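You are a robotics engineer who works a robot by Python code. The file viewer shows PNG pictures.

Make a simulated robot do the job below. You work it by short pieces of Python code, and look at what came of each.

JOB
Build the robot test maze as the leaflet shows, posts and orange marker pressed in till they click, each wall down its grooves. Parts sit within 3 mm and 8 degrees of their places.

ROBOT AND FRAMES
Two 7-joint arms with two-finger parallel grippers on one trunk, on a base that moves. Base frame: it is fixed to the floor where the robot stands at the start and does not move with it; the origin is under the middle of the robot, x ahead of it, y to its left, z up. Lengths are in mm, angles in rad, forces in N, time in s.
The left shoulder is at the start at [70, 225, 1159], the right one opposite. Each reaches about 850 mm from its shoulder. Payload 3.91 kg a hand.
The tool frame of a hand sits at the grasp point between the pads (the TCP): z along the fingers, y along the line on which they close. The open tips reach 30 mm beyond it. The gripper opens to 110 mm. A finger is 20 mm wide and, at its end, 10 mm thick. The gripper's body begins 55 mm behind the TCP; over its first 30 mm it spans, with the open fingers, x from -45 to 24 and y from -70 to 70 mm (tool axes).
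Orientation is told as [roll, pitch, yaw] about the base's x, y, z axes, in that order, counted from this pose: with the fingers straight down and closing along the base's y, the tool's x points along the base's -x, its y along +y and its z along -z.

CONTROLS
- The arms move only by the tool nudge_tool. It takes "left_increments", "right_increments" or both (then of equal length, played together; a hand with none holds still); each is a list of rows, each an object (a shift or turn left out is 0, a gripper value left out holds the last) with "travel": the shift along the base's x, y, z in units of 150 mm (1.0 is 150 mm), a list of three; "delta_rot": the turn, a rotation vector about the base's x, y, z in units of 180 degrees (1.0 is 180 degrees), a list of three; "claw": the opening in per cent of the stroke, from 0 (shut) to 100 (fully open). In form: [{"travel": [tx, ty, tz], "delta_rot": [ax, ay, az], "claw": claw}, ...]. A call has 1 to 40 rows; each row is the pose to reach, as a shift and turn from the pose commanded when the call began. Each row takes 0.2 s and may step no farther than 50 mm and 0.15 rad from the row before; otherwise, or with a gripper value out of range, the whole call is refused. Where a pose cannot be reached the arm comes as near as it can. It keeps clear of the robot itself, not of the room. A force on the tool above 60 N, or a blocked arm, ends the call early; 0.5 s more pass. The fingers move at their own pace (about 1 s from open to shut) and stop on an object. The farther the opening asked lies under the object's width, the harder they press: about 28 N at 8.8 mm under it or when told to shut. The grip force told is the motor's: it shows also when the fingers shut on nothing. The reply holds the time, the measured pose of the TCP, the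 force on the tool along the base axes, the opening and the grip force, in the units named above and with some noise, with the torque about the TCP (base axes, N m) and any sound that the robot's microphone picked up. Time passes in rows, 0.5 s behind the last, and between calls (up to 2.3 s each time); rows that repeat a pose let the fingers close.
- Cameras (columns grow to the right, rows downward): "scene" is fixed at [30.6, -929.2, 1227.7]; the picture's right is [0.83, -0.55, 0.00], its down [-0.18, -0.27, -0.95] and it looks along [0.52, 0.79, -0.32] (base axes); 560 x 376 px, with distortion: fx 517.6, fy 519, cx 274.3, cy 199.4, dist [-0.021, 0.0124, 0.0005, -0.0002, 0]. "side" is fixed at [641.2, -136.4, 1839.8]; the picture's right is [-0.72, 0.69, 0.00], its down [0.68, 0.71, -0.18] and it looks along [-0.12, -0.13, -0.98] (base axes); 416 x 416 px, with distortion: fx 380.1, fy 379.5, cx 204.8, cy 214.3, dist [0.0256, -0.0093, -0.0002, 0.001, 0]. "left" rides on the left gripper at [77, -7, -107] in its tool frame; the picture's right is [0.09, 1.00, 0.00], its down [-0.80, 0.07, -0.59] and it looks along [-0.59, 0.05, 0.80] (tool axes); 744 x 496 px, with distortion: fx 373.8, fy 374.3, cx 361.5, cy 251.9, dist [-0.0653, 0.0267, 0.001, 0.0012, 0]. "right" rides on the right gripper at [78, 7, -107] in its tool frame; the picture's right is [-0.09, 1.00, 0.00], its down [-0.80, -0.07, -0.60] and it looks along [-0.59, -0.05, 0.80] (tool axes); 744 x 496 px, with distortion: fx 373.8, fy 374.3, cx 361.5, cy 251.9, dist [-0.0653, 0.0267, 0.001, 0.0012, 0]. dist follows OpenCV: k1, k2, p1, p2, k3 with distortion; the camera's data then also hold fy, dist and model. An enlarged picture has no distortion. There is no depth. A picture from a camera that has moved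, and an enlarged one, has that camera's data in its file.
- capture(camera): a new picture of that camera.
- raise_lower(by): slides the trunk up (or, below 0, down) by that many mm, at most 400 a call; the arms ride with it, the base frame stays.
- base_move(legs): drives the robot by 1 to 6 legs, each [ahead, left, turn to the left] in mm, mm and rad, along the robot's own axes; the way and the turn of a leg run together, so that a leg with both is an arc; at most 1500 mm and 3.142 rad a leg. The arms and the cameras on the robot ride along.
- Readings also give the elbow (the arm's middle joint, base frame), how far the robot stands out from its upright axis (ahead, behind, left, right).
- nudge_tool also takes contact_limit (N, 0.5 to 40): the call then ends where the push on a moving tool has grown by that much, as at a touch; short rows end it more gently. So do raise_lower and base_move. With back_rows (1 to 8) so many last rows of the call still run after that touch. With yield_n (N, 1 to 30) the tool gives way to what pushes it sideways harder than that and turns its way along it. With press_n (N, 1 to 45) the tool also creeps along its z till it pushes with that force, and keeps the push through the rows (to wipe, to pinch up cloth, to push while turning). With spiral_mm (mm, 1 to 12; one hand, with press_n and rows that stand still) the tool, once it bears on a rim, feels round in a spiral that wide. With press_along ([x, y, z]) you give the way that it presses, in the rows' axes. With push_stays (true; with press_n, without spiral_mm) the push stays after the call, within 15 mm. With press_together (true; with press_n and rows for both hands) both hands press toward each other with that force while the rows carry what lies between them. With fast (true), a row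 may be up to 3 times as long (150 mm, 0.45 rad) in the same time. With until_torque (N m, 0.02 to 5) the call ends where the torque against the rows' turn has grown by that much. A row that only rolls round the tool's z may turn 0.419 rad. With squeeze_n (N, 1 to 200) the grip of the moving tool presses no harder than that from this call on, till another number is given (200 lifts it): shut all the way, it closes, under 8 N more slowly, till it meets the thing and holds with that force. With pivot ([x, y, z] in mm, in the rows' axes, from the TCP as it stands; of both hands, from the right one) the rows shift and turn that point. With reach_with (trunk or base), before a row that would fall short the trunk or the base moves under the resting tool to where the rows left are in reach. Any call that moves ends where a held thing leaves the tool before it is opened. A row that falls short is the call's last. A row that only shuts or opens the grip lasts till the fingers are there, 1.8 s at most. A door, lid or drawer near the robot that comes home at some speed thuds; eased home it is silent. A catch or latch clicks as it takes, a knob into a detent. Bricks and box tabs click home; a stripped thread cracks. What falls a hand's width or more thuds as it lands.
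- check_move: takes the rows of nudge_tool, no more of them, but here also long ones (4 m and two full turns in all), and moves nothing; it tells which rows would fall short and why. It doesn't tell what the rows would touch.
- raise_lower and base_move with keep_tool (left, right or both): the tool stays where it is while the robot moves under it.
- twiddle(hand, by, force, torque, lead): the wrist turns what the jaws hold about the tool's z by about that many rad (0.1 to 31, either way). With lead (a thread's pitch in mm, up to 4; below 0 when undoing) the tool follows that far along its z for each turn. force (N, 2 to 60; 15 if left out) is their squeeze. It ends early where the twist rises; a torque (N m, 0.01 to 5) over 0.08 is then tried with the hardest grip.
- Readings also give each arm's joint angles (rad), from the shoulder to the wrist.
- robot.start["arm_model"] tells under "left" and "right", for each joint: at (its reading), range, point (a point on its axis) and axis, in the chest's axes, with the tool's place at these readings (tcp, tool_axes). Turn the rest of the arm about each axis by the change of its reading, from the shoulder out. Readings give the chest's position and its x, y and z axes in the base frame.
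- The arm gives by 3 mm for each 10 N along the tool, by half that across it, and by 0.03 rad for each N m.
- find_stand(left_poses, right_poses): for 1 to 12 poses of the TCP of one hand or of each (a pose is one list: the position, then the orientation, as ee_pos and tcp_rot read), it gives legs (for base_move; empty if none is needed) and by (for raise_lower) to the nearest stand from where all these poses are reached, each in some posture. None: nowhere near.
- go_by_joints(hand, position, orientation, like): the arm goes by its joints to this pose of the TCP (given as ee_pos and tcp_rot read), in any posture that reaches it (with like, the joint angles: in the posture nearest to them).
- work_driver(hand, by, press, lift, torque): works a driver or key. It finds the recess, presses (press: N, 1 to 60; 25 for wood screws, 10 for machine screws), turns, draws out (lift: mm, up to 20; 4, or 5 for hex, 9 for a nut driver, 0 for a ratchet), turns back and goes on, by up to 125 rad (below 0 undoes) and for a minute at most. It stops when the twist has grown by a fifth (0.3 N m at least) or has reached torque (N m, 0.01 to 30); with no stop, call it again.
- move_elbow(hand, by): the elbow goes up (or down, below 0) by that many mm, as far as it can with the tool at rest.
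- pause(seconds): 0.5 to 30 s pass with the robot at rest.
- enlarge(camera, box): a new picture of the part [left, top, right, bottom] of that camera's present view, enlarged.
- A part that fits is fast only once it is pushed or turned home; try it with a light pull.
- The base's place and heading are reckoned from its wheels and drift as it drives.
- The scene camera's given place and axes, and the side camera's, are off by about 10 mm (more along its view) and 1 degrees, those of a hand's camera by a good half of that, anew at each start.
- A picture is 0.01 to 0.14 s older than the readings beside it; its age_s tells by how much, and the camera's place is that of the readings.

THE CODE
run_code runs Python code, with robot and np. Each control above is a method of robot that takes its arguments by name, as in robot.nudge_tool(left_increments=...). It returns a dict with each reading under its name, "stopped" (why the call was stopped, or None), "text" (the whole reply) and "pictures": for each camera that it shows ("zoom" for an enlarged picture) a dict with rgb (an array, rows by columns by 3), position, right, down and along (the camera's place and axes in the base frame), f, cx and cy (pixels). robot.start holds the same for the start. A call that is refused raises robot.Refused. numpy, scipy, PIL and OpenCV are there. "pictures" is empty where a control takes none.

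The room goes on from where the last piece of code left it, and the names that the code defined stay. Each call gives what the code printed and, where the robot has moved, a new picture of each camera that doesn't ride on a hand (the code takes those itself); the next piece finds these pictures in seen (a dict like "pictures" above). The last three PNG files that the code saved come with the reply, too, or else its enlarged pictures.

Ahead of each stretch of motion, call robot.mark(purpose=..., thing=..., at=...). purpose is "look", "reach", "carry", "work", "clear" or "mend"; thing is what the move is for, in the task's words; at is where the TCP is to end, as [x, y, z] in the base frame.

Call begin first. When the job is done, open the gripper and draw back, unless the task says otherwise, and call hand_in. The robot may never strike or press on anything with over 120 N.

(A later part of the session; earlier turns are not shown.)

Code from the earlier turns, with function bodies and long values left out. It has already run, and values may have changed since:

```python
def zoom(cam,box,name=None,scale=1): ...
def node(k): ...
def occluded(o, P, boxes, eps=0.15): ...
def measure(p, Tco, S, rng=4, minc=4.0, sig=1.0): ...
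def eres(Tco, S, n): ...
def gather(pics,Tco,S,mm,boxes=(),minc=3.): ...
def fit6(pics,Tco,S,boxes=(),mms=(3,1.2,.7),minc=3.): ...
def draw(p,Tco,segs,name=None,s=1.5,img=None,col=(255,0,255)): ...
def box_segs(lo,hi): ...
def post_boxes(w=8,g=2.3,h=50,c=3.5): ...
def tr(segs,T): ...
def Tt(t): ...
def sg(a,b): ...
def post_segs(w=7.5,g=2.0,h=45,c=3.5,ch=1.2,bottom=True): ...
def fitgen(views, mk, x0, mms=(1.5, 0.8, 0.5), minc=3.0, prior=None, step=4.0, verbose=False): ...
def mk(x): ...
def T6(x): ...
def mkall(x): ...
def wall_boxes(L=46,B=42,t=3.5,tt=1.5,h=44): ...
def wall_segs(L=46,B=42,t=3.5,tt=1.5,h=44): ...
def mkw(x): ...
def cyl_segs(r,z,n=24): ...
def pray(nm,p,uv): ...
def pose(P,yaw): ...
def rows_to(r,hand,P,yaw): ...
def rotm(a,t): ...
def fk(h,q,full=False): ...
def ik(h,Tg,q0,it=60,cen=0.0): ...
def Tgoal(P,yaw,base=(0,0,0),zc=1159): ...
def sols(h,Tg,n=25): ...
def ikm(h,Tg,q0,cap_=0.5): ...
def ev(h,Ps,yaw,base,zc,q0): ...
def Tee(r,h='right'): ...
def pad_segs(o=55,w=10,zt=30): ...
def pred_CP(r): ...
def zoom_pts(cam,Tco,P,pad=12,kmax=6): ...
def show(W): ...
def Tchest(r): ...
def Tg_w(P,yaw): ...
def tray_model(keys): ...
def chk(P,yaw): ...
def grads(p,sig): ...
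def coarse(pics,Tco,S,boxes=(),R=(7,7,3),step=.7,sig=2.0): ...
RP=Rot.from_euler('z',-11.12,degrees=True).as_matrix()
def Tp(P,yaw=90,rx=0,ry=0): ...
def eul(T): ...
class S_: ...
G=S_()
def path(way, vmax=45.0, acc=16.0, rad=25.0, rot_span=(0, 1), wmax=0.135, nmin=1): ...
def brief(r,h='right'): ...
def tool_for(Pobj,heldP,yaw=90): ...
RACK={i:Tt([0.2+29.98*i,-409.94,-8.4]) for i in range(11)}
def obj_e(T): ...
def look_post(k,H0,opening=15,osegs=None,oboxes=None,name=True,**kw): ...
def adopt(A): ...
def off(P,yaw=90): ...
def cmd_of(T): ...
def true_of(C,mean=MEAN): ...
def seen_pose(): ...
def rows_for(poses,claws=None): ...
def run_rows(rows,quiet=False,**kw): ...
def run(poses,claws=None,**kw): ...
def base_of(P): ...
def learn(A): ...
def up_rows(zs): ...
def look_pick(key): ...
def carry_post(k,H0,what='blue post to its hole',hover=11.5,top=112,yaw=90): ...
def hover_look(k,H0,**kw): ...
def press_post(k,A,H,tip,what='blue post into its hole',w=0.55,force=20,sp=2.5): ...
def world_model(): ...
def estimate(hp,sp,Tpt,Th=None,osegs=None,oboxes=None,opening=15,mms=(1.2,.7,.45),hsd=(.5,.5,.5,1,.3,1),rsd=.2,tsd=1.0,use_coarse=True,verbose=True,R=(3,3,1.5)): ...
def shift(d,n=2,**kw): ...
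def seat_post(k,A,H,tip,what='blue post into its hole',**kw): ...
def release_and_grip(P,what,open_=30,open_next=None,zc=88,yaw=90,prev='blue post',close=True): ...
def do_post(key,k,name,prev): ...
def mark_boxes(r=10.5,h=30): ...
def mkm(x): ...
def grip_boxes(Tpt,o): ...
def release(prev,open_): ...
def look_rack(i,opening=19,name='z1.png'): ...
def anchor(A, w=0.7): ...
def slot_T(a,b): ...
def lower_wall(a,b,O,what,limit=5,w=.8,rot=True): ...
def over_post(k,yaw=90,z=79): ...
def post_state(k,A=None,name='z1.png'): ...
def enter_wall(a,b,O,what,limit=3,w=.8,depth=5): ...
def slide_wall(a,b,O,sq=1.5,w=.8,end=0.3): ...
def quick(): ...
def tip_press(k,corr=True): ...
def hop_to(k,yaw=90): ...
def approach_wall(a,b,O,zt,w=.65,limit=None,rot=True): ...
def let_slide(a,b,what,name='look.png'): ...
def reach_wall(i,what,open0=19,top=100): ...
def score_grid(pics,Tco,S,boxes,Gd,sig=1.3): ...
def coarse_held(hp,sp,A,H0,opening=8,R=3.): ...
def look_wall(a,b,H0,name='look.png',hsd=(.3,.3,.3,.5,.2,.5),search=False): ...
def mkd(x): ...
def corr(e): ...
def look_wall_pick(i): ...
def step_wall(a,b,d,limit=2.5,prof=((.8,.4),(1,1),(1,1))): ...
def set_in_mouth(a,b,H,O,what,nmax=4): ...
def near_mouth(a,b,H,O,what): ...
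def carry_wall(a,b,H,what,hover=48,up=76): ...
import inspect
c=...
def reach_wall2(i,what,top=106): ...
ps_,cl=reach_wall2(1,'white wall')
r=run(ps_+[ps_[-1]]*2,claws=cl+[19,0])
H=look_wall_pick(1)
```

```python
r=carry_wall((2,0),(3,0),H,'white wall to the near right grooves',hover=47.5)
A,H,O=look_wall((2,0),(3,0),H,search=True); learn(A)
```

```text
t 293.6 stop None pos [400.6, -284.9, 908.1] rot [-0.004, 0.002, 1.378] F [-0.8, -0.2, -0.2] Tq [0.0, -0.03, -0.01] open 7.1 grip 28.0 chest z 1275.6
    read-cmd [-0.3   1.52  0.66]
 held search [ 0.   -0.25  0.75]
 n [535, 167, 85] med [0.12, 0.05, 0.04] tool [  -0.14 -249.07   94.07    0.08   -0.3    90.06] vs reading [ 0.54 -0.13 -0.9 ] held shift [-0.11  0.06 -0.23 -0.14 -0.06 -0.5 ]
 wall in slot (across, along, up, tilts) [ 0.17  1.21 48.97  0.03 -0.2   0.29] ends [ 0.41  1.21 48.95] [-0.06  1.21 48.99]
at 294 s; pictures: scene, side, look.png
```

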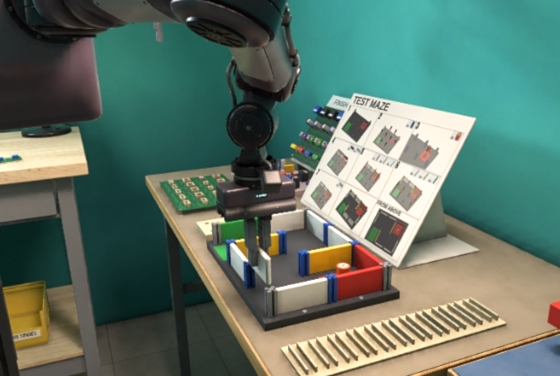

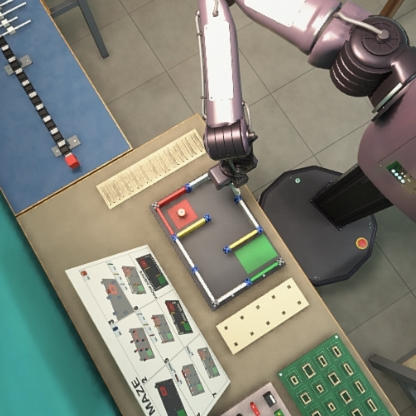

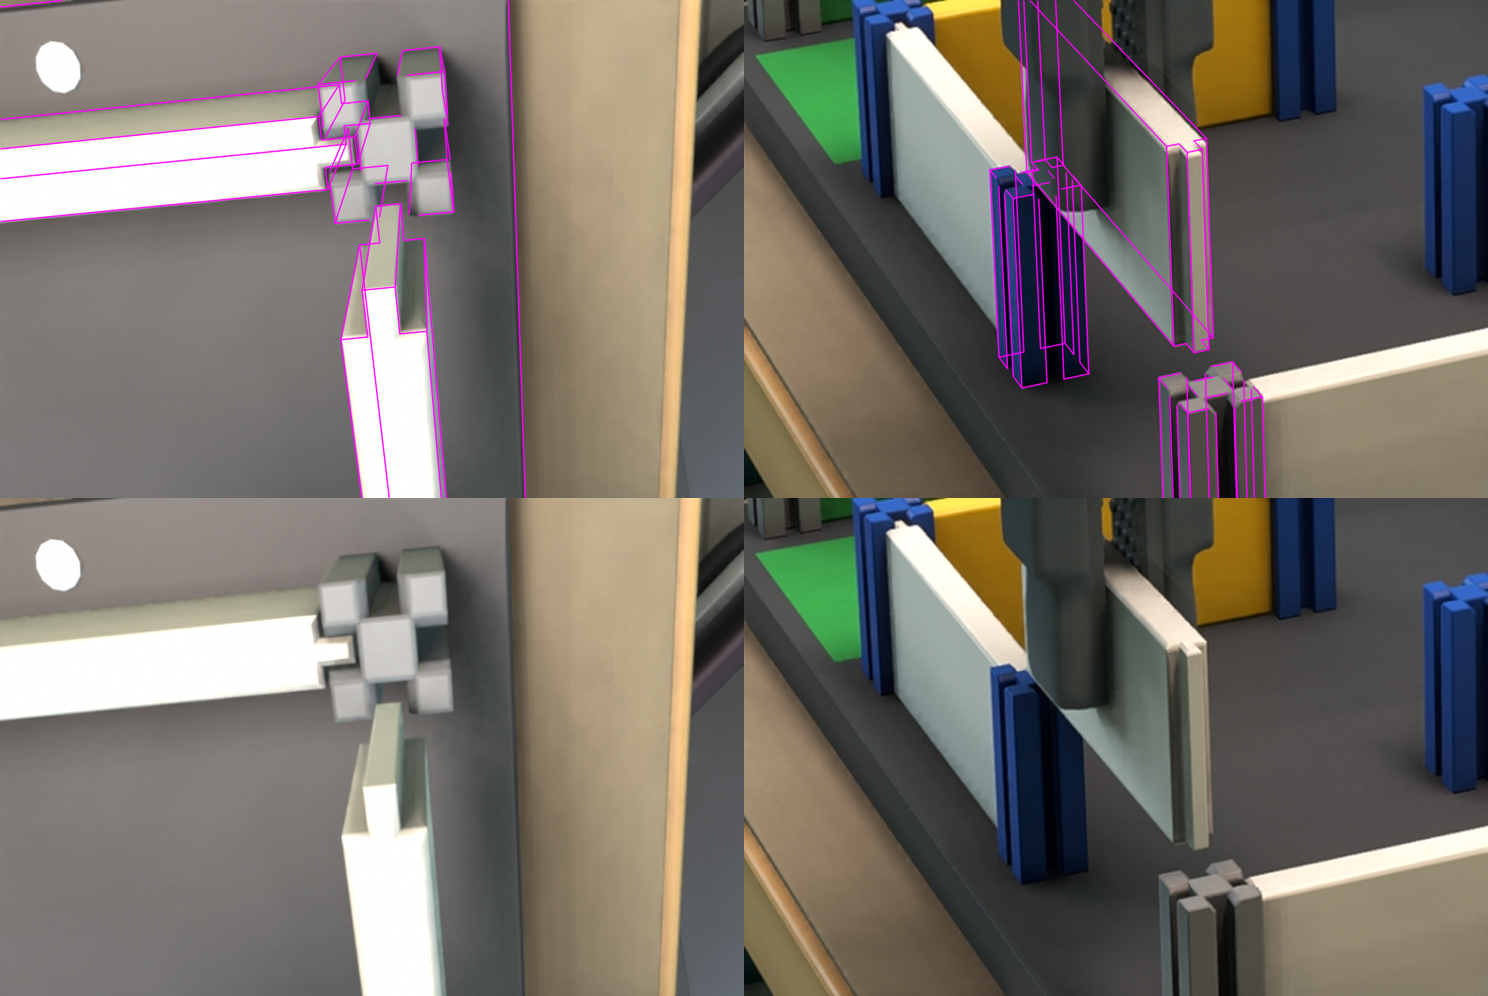

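```python
a,b=(2,0),(3,0)
robot.mark(purpose='work',thing='white wall into its groove mouths',at=base_of(G.true[:3,3]-[0,0,O[2,3]-42.7]))
r=step_wall(a,b,[-0.05,-1.0,45.2-48.95]); A,H,O=look_wall(a,b,H)
```

```text
t 294.4 stop None pos [399.9, -287.3, 903.9] rot [-0.002, 0.002, 1.378] F [-0.2, 0.3, -1.3] Tq [0.02, -0.02, -0.02] open 7.1 grip 28.0 chest z 1275.6
    read-cmd [-0.75  0.09  0.21]
 n [549, 170, 88] med [0.14, 0.05, 0.05] tool [  -0.01 -250.59   90.84    0.07   -0.27   90.1 ] vs reading [0.71 0.89 0.39] held shift [-0.03 -0.03 -0.05 -0.04  0.02 -0.07]
 wall in slot (across, along, up, tilts) [ 0.23 -0.25 45.8   0.04 -0.13  0.38] ends [ 0.54 -0.25 45.76] [-0.08 -0.25 45.83]
at 294 s; pictures: scene, side, look.png
```

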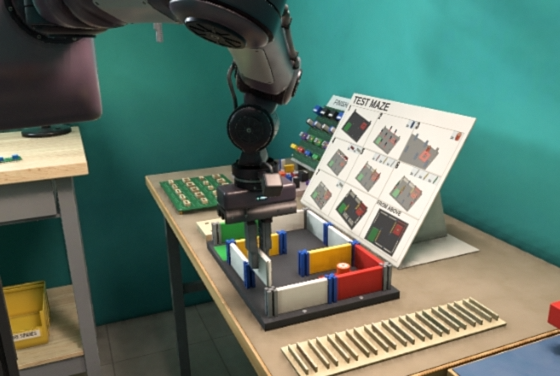

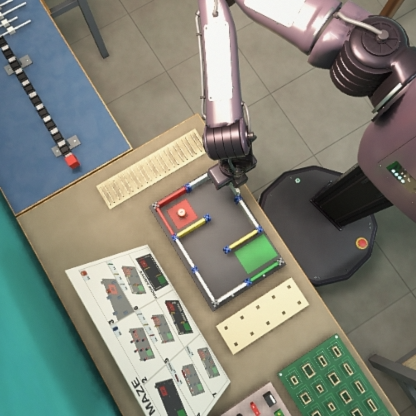

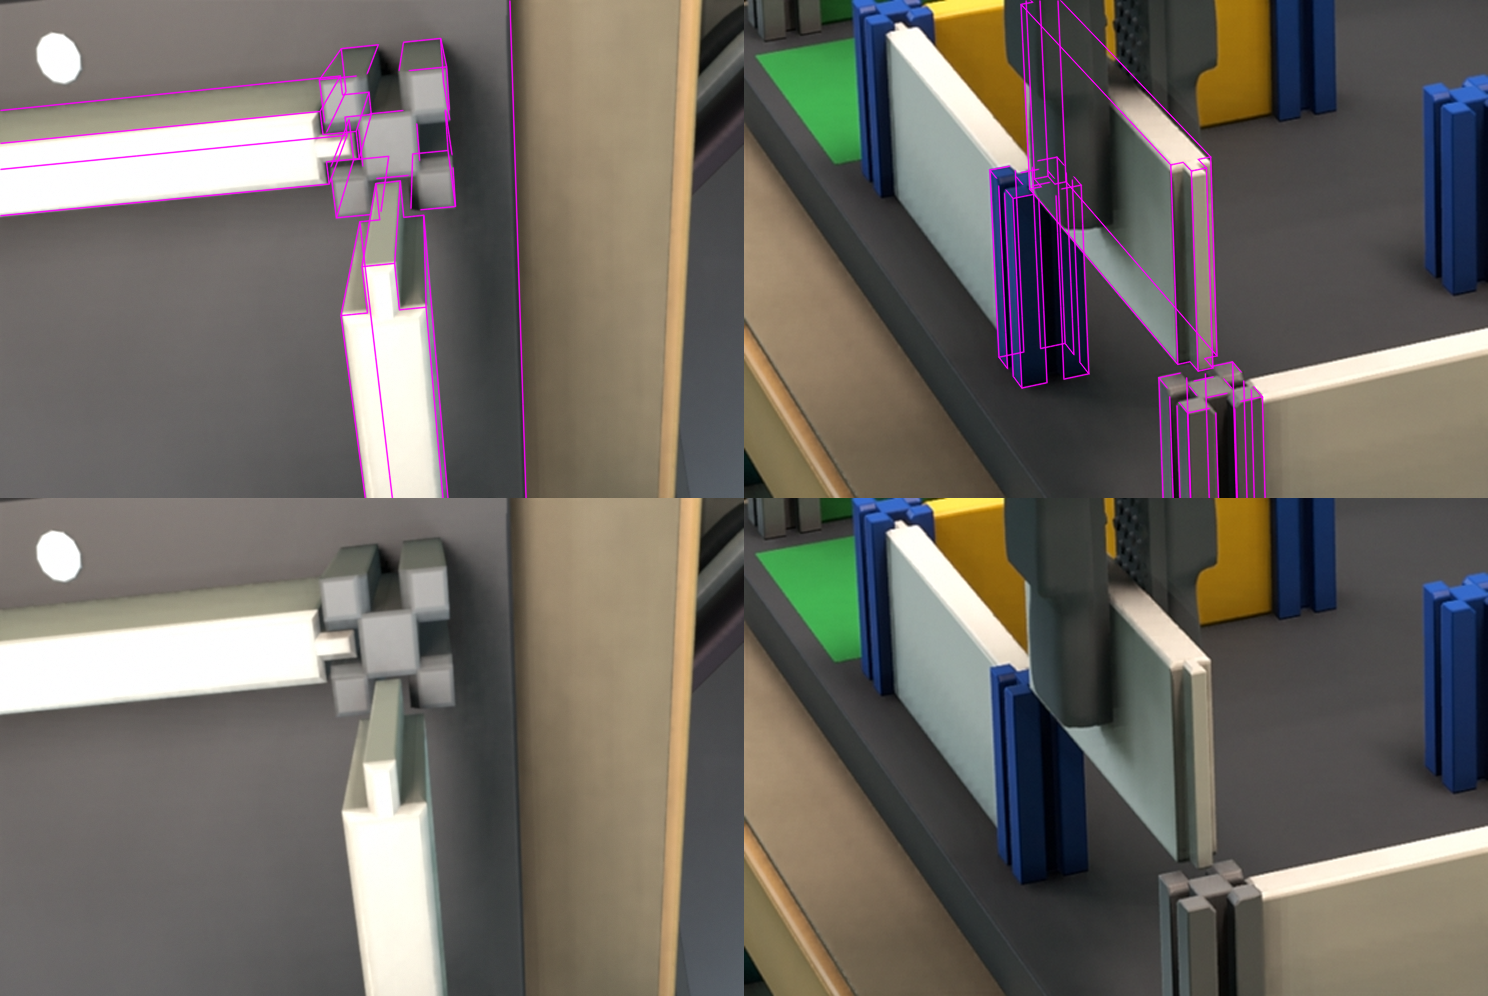

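```python
r=step_wall(a,b,[-0.12,0.15,42.7-45.8],prof=((1,.3),(1,.65),(1,1),(1,1))); A,H,O=look_wall(a,b,H)
```

```text
t 295.5 stop None pos [400.6, -286.7, 900.9] rot [-0.002, 0.004, 1.378] F [-1.7, 0.8, 0.0] Tq [-0.02, 0.03, -0.03] open 7.1 grip 27.8 chest z 1275.6
    read-cmd [0.04 0.52 0.31]
 n [506, 161, 81] med [0.11, 0.05, 0.04] tool [   0.04 -249.8    86.8     0.07   -0.23   90.05] vs reading [ 0.2   0.95 -0.66] held shift [-0.    0.02 -0.    0.01  0.01 -0.01]
 wall in slot (across, along, up, tilts) [ 0.23  0.52 41.77  0.03 -0.09  0.33] ends [ 0.5   0.52 41.75] [-0.03  0.52 41.79]
at 295 s; pictures: scene, side, look.png
```

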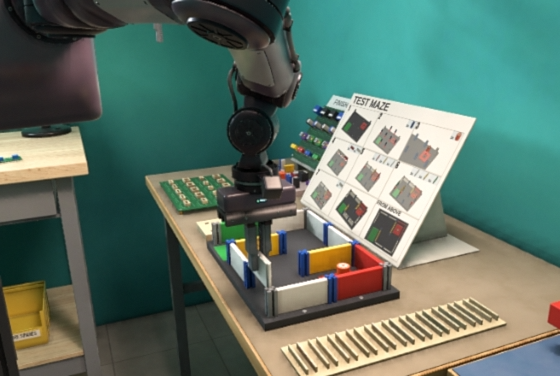

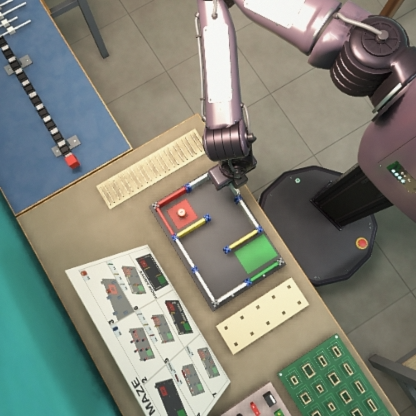

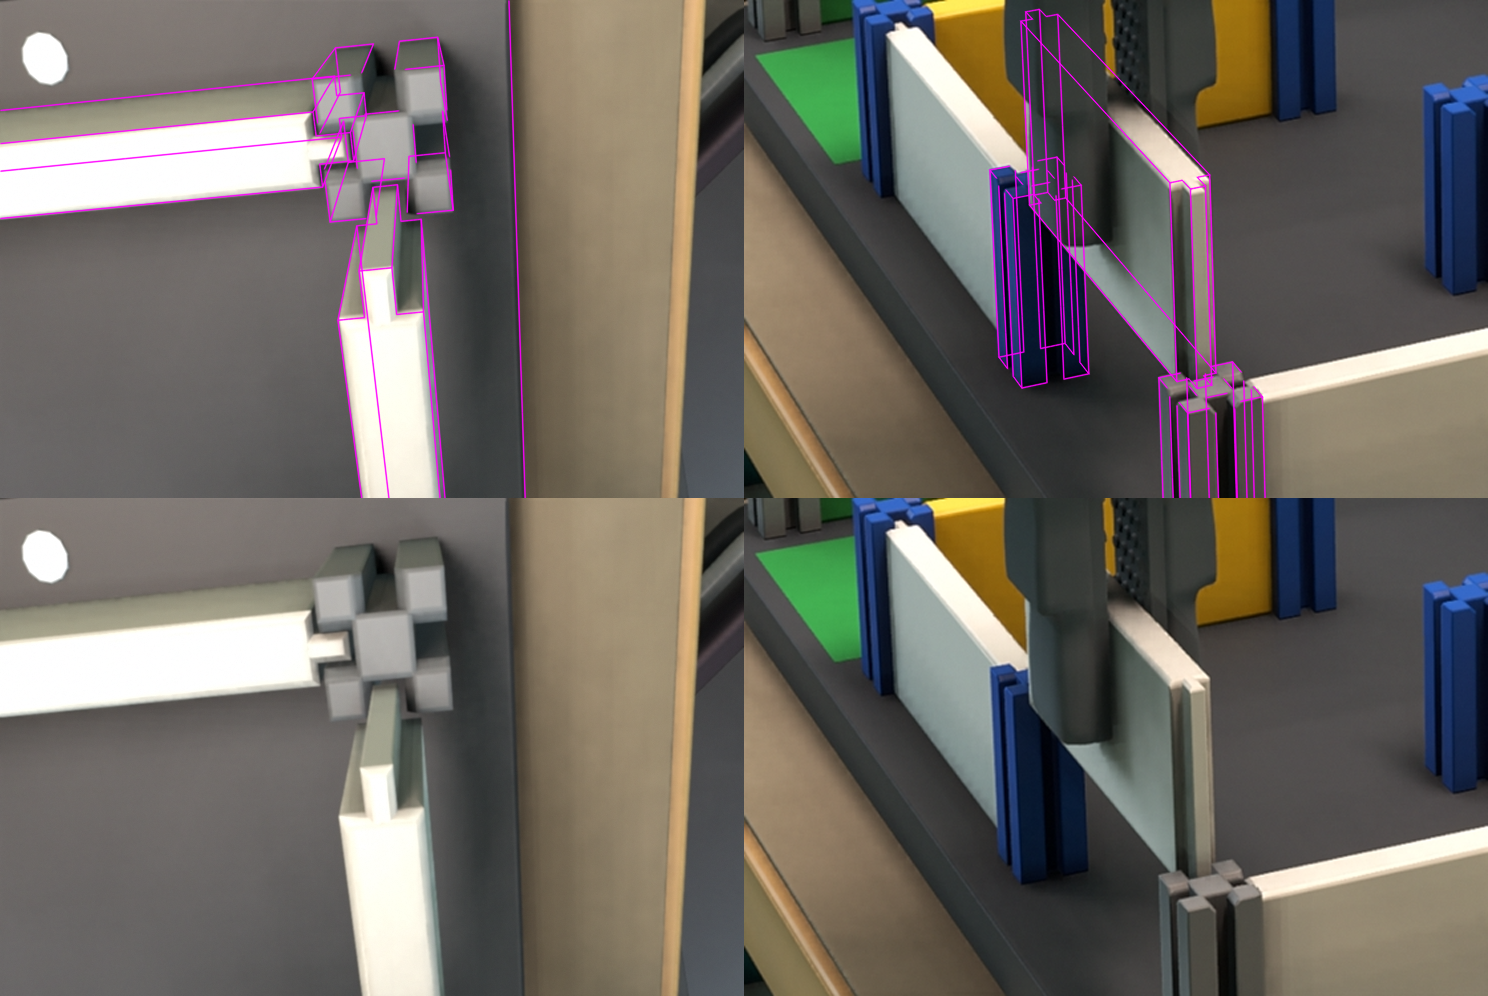

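```python
r,f=let_slide((2,0),(3,0),'white wall','slid.png')
print(f, r.get('heard'))
print([(q['time_s'],q.get('heard')) for _,_,q in G.log if 'heard' in q['text']][-4:])
```

```text
t 296.2 stop None pos [400.9, -286.5, 901.2] rot [0.0, 0.002, 1.378] F [0.2, -0.3, -0.3] Tq [-0.01, 0.03, 0.05] open 12.0 grip 0.1 chest z 1275.6
    read-cmd [0.34 0.72 0.61]
 wall across, height, tilt [-0.14  0.56  0.15] 81 0.06 heard None
[-0.14  0.56  0.15] None
[(177.7, 'snap'), (181.2, 'snap'), (282.0, 'pop'), (286.1, 'snap')]
at 296 s; pictures: scene, side, slid.png
```

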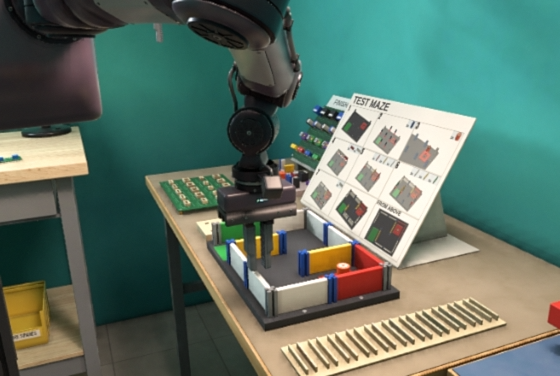

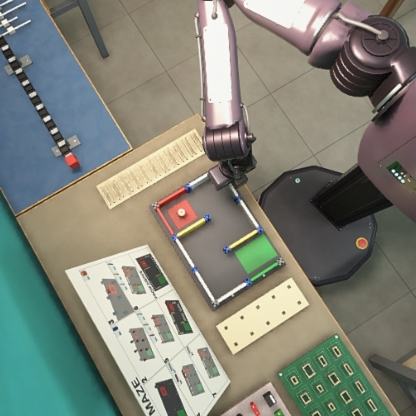

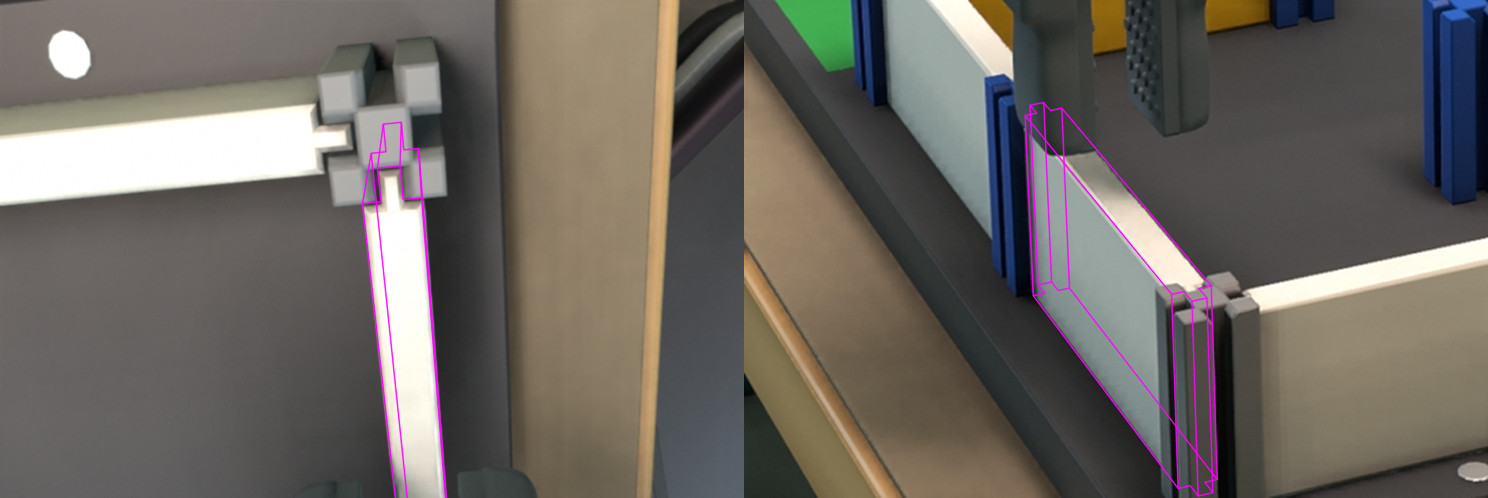

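```python
for k in [(1,0),(2,0),(0,1),(1,1),(2,1),(3,1),(1,2),(2,2)]:
    try: post_state(k,name=None)
    except Exception as e: print(k,e)
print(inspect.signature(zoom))
zoom('scene',[300,85,470,275],'leaf.png',2)
zoom('scene',[355,200,425,265],'leaf2.png',2)
zoom('side',[140,160,300,320],'top.png',2)
```

```text
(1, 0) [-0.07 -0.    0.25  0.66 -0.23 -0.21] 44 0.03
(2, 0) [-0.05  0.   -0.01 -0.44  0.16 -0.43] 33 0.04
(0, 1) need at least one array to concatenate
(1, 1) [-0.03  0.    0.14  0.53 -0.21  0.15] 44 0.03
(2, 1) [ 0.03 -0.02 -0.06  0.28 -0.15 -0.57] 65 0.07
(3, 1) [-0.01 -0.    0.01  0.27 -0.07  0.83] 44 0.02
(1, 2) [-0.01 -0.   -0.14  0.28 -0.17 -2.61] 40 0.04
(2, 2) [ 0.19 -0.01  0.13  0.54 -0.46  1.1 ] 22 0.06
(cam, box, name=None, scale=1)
at 296 s; pictures: leaf.png, leaf2.png, top.png
```

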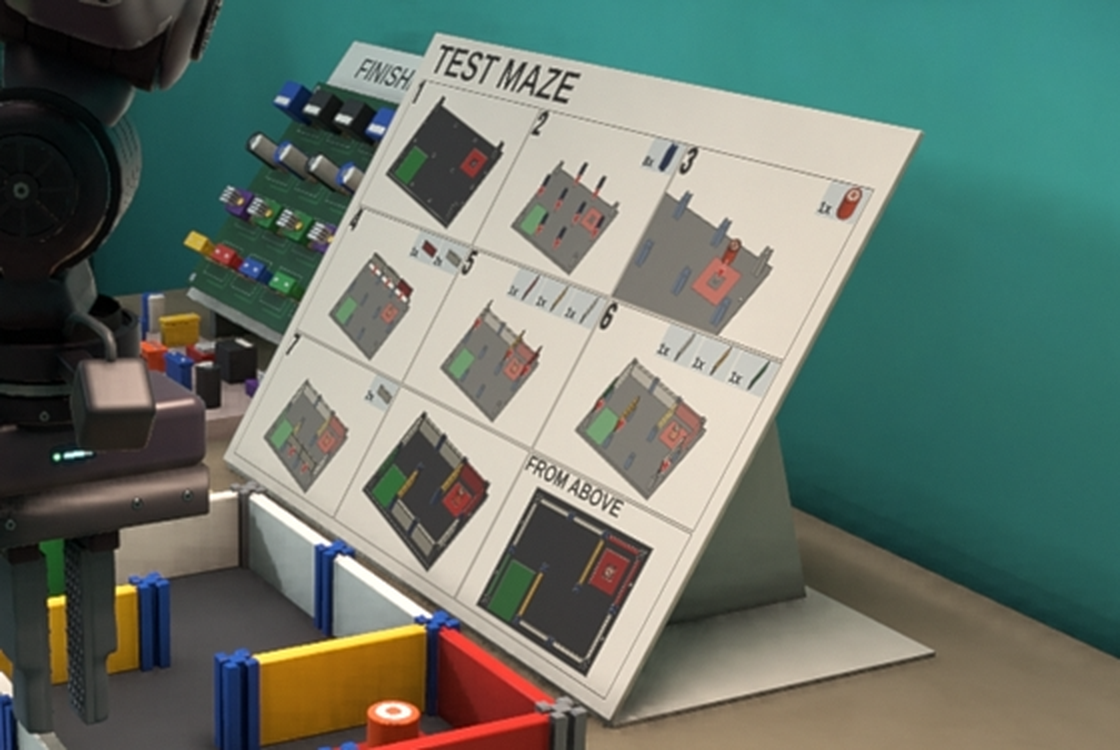

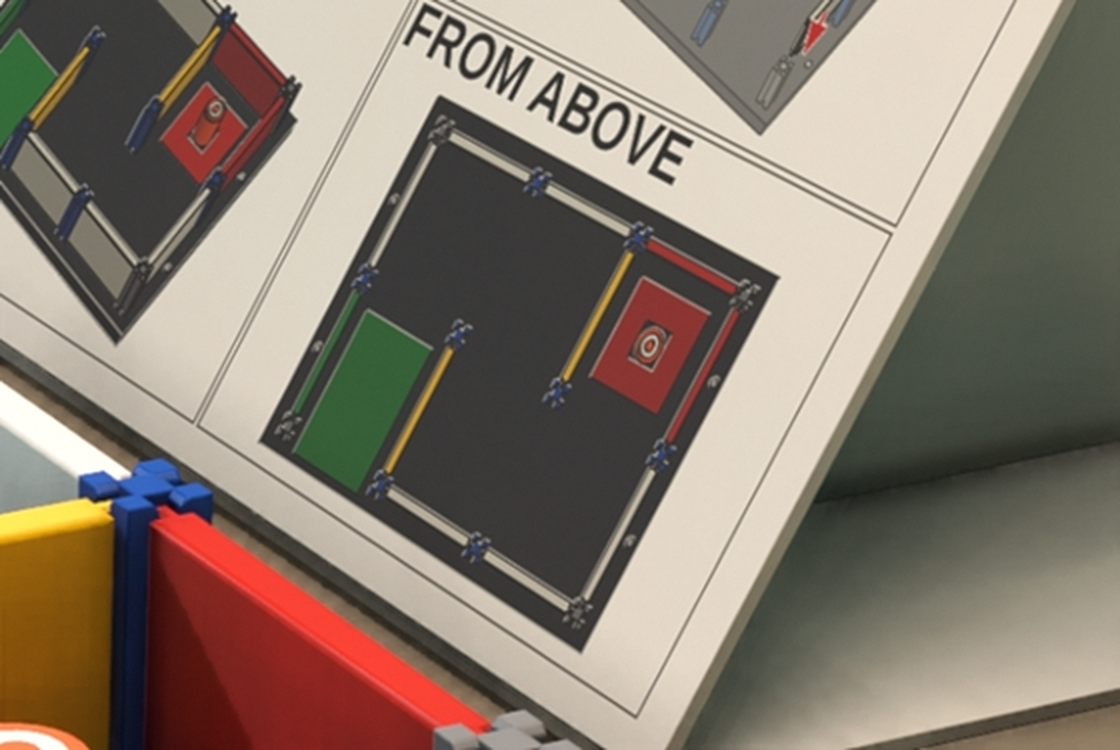

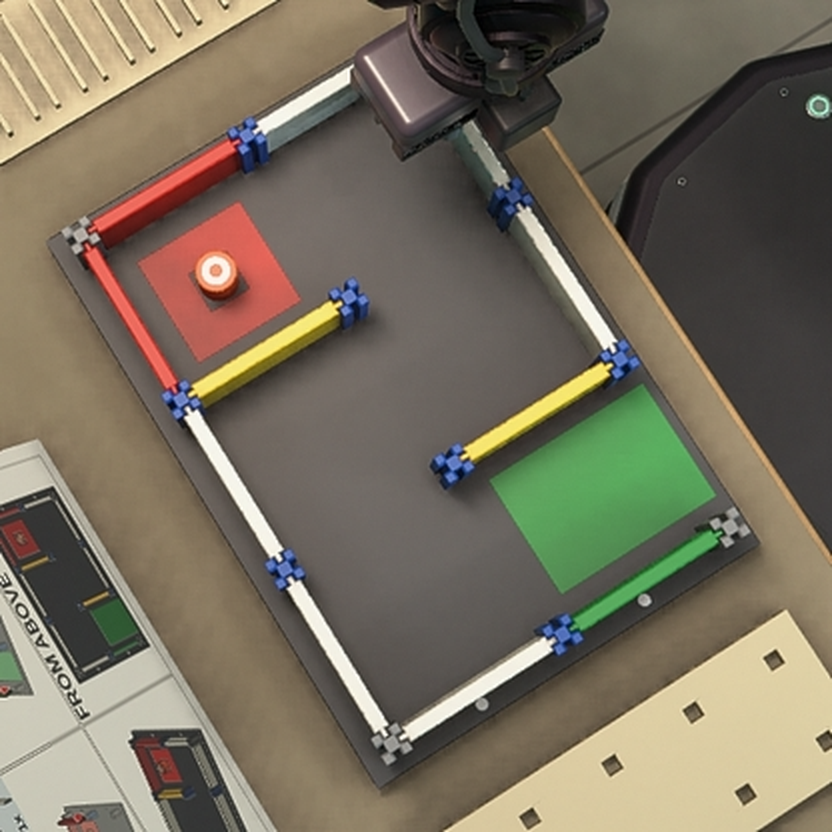

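```python
S=G.true[:3,3].copy(); n=node((2,0))
robot.mark(purpose='work',thing='blue post pressed home',at=base_of(n+[0,0,74]))
ps_=path([[S[0],S[1],90],[n[0],n[1],90],Tp(n+[0,0,79],90)],rad=10,rot_span=(.4,.9))
print(np.round([p_[:3,3] for p_ in ps_],1))
r=run(ps_+[ps_[-1]],claws=2)
print(seen_pose()[:3,3], r['stopped'], r['right_opening'])
assert not r['stopped'] and r['right_opening']<3
r=tip_press((2,0))
print(r.get('heard'), r['stopped'], seen_pose()[:3,3])
post_state((2,0))
```

```text
[[   0.4 -244.    89.9]
 [   0.2 -223.5   90. ]
 [   0.1 -207.6   89.8]
 [   0.  -200.6   84.2]
 [   0.  -200.    79. ]]
t 298.2 stop None pos [409.3, -238.0, 892.4] rot [-0.004, 0.004, 1.377] F [0.0, -0.6, 0.5] Tq [-0.01, -0.02, 0.01] open 0.1 grip 20.6 chest z 1275.6
    read-cmd [-1.35 -1.03 -0.11]
[  -1.13 -201.28   79.34] None 0.1
t 299.8 stop None pos [409.0, -238.5, 888.5] rot [-0.003, 0.004, 1.38] F [-3.2, -2.1, 16.1] Tq [-0.01, 0.14, 0.03] open 0.1 grip 20.8 chest z 1277.8
    read-cmd [0. 0. 0.]
None None [  -1.34 -201.82   75.46]
(2, 0) [-0.05  0.    0.01  0.05  0.01 -0.43] 30 0.04
at 300 s; pictures: scene, side, z1.png
```

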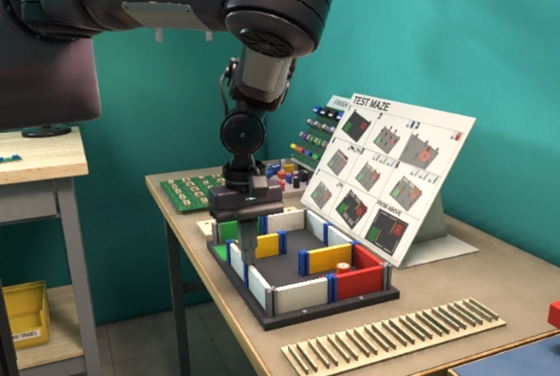

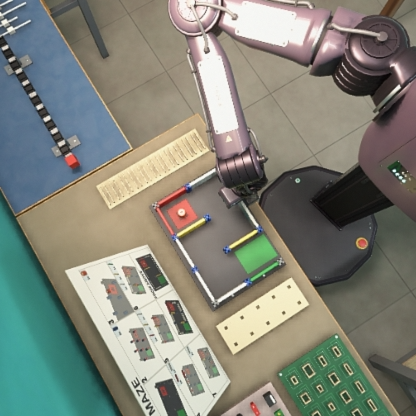

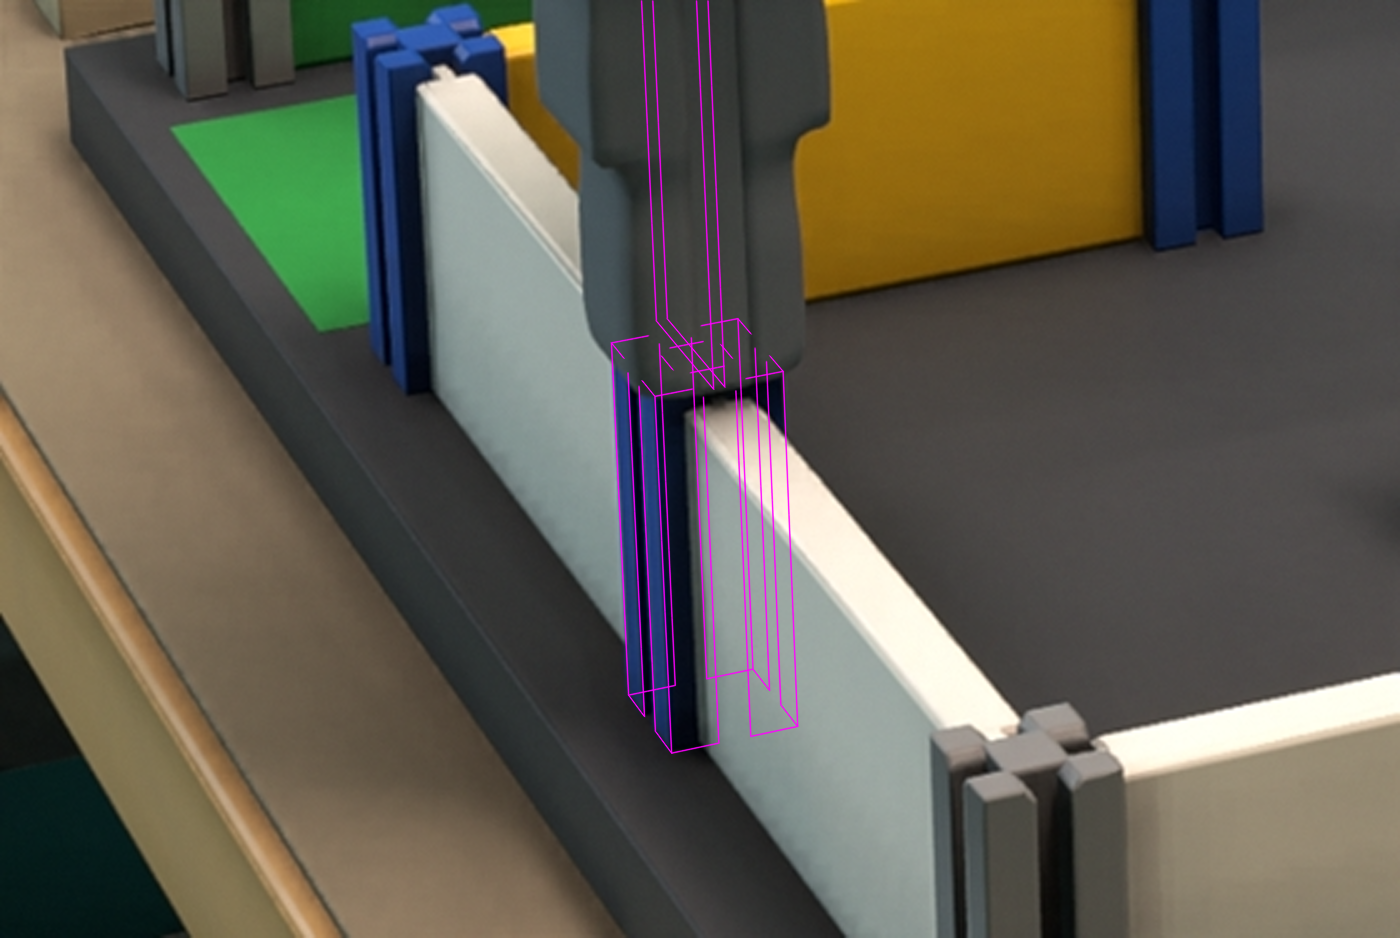

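```python
G.cmd[2,3]-=0.28*16+1.0; G.true=true_of(G.cmd)
S=G.true[:3,3].copy(); E=np.array([-55,-225,225.])
robot.mark(purpose='clear',thing='finished maze',at=base_of(E))
rel=np.array([-0.35,-0.23,0])
offs=[rel+[0,0,2.0],rel+[0,0,7],rel+[0,0,22],rel+[0,0,48]]
P0=offs[-1]; P2=RP@(E-S); P1=np.array([P0[0],P0[1],P0[2]+55])
for u in (.25,.5,.72,.9,1.): offs.append((1-u)**2*P0+2*u*(1-u)*P1+u*u*P2)
cl=[2,2,2,2,100,100,100,100,100]
rows=[{'travel':[float(v) for v in o/150],'claw':c} for o,c in zip(offs,cl)]+[{'travel':[float(v) for v in offs[-1]/150],'claw':100}]
print(np.round(offs,1)); c=robot.check_move(right_increments=rows)['text']; print(c); assert 'every row' in c
r=run_rows(rows); print(r.get('heard'), r['stopped'], r['right_opening'])
zoom('side',[140,150,305,315],'top.png',2.4)
zoom('scene',[200,195,410,335],'front.png',2.6)
```

```text
[[ -0.4  -0.2   2. ]
 [ -0.4  -0.2   7. ]
 [ -0.4  -0.2  22. ]
 [ -0.4  -0.2  48. ]
 [ -3.9  -1.   75.3]
 [-14.5  -3.3 102.4]
 [-29.8  -6.5 125.9]
 [-46.3 -10.1 144.9]
 [-57.1 -12.4 155.4]]
right hand would fall short: row 7, 8, 9, 10 (row 7: joint 4, 5 at its end (1 is at the shoulder); short by 25.0 mm and 0.0 rad; the last pose is in reach with the trunk moved by 150.0 mm; with reach_with the robot looks for a place from which the rows are in reach)
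Traceback (most recent call last):
  File "code107", line 10, in <module>
    print(np.round(offs,1)); c=robot.check_move(right_increments=rows)['text']; print(c); assert 'every row' in c
                                                                                                 ^^^^^^^^^^^^^^^^
AssertionError
at 300 s; pictures: scene, side
```

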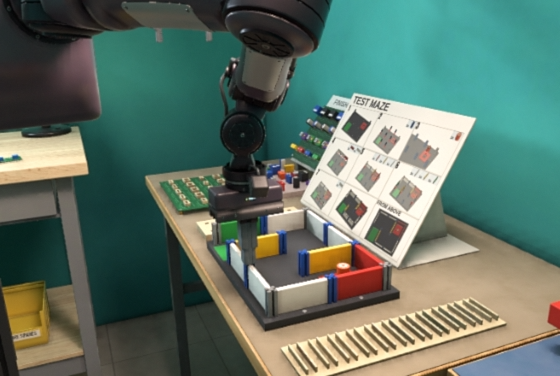

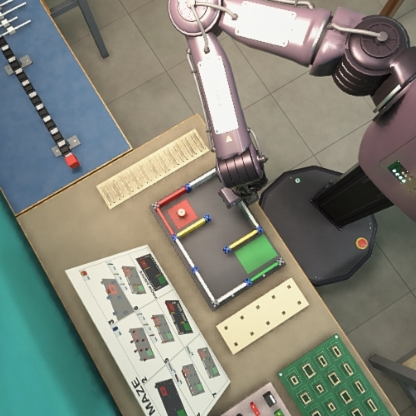

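```python
def retreat_rows(E):
    offs=[rel+[0,0,2.0],rel+[0,0,7],rel+[0,0,22],rel+[0,0,46]]
    P0=offs[-1]; P2=RP@(np.array(E,float)-S); P1=np.array([P0[0],P0[1],P0[2]+.75*(P2[2]-P0[2])])
    for u in (.2,.38,.54,.68,.81,.92,1.): offs.append((1-u)**2*P0+2*u*(1-u)*P1+u*u*P2)
    cl=[2]*4+[100]*7
    return [{'travel':[float(v) for v in o/150],'claw':c} for o,c in zip(offs,cl)]
for E in ([0,-400,220],[0,-380,200],[20,-400,200],[0,-400,180],[-20,-420,200]):
    try: print(E, base_of(np.array(E,float)), robot.check_move(right_increments=retreat_rows(E))['text'])
    except Exception as e: print(E,e)
```

```text
[0, -400, 220] [370.9633231887275, -433.5892541613806, 1034.7001230395322] right hand would fall short: row 8, 9, 10, 11 (row 8: joint 3, 4, 5 at its end (1 is at the shoulder); short by 33.0 mm and 0.0 rad; another posture of the arm reaches the last pose; with reach_with the robot looks for a place from which the rows are in reach)
[0, -380, 200] [374.9463463028365, -413.8663228696756, 1014.6879140573712] right hand would fall short: row 8, 9, 10, 11 (row 8: joint 3, 5 at its end (1 is at the shoulder); short by 17.0 mm and 0.0 rad; another posture of the arm reaches the last pose; with reach_with the robot looks for a place from which the rows are in reach)
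[20, -400, 200] [390.5420019090984, -437.47586408226573, 1014.6409273861692] right hand would fall short: row 8, 9, 10, 11 (row 8: joint 3, 5 at its end (1 is at the shoulder); short by 22.0 mm and 0.0 rad; another posture of the arm reaches the last pose; with reach_with the robot looks for a place from which the rows are in reach)
[0, -400, 180] [371.0946323597153, -433.62418094893485, 994.6543016009628] every row is in reach
[-20, -420, 200] [347.59162816717435, -449.47699388410007, 1014.700775797499] right hand would fall short: row 8, 9, 10, 11 (row 8: joint 3, 4, 5 at its end (1 is at the shoulder); short by 37.0 mm and 0.0 rad; another posture of the arm reaches the last pose; with reach_with the robot looks for a place from which the rows are in reach)
at 300 s; pictures: scene, side
```

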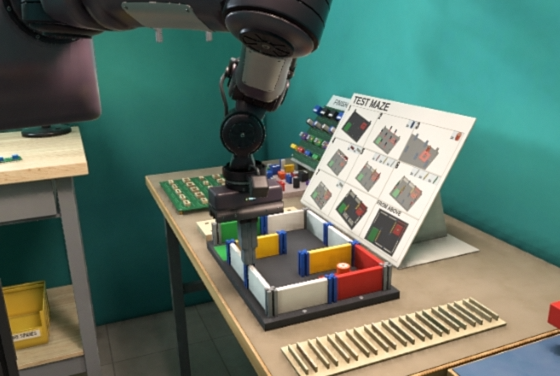

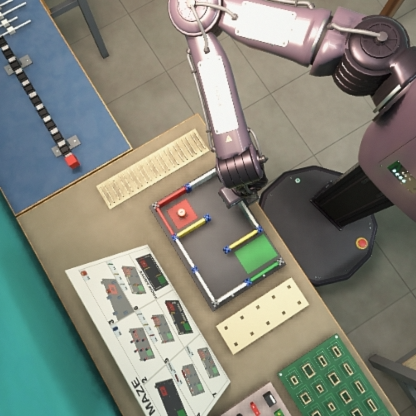

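```python
E=np.array([0,-405,174.]); rows=retreat_rows(E)
c=robot.check_move(right_increments=rows)['text']; assert 'every row' in c,c
robot.mark(purpose='clear',thing='finished maze',at=base_of(E))
r=run_rows(rows); print(r.get('heard'), r['stopped'], r['right_opening'])
zoom('side',[140,150,305,315],'top.png',2.4)
zoom('scene',[200,195,410,335],'front.png',2.6)
```

```text
t 303.1 stop None pos [372.8, -436.7, 985.1] rot [0.002, 0.006, 1.379] F [0.2, -0.3, -0.3] Tq [-0.02, -0.01, -0.07] open 110.2 grip 0.0 chest z 1276.9
    heard: pop
    read-cmd [ 1.66  1.42 -2.36]
pop None 110.2
at 303 s; pictures: scene, side, top.png, front.png
```

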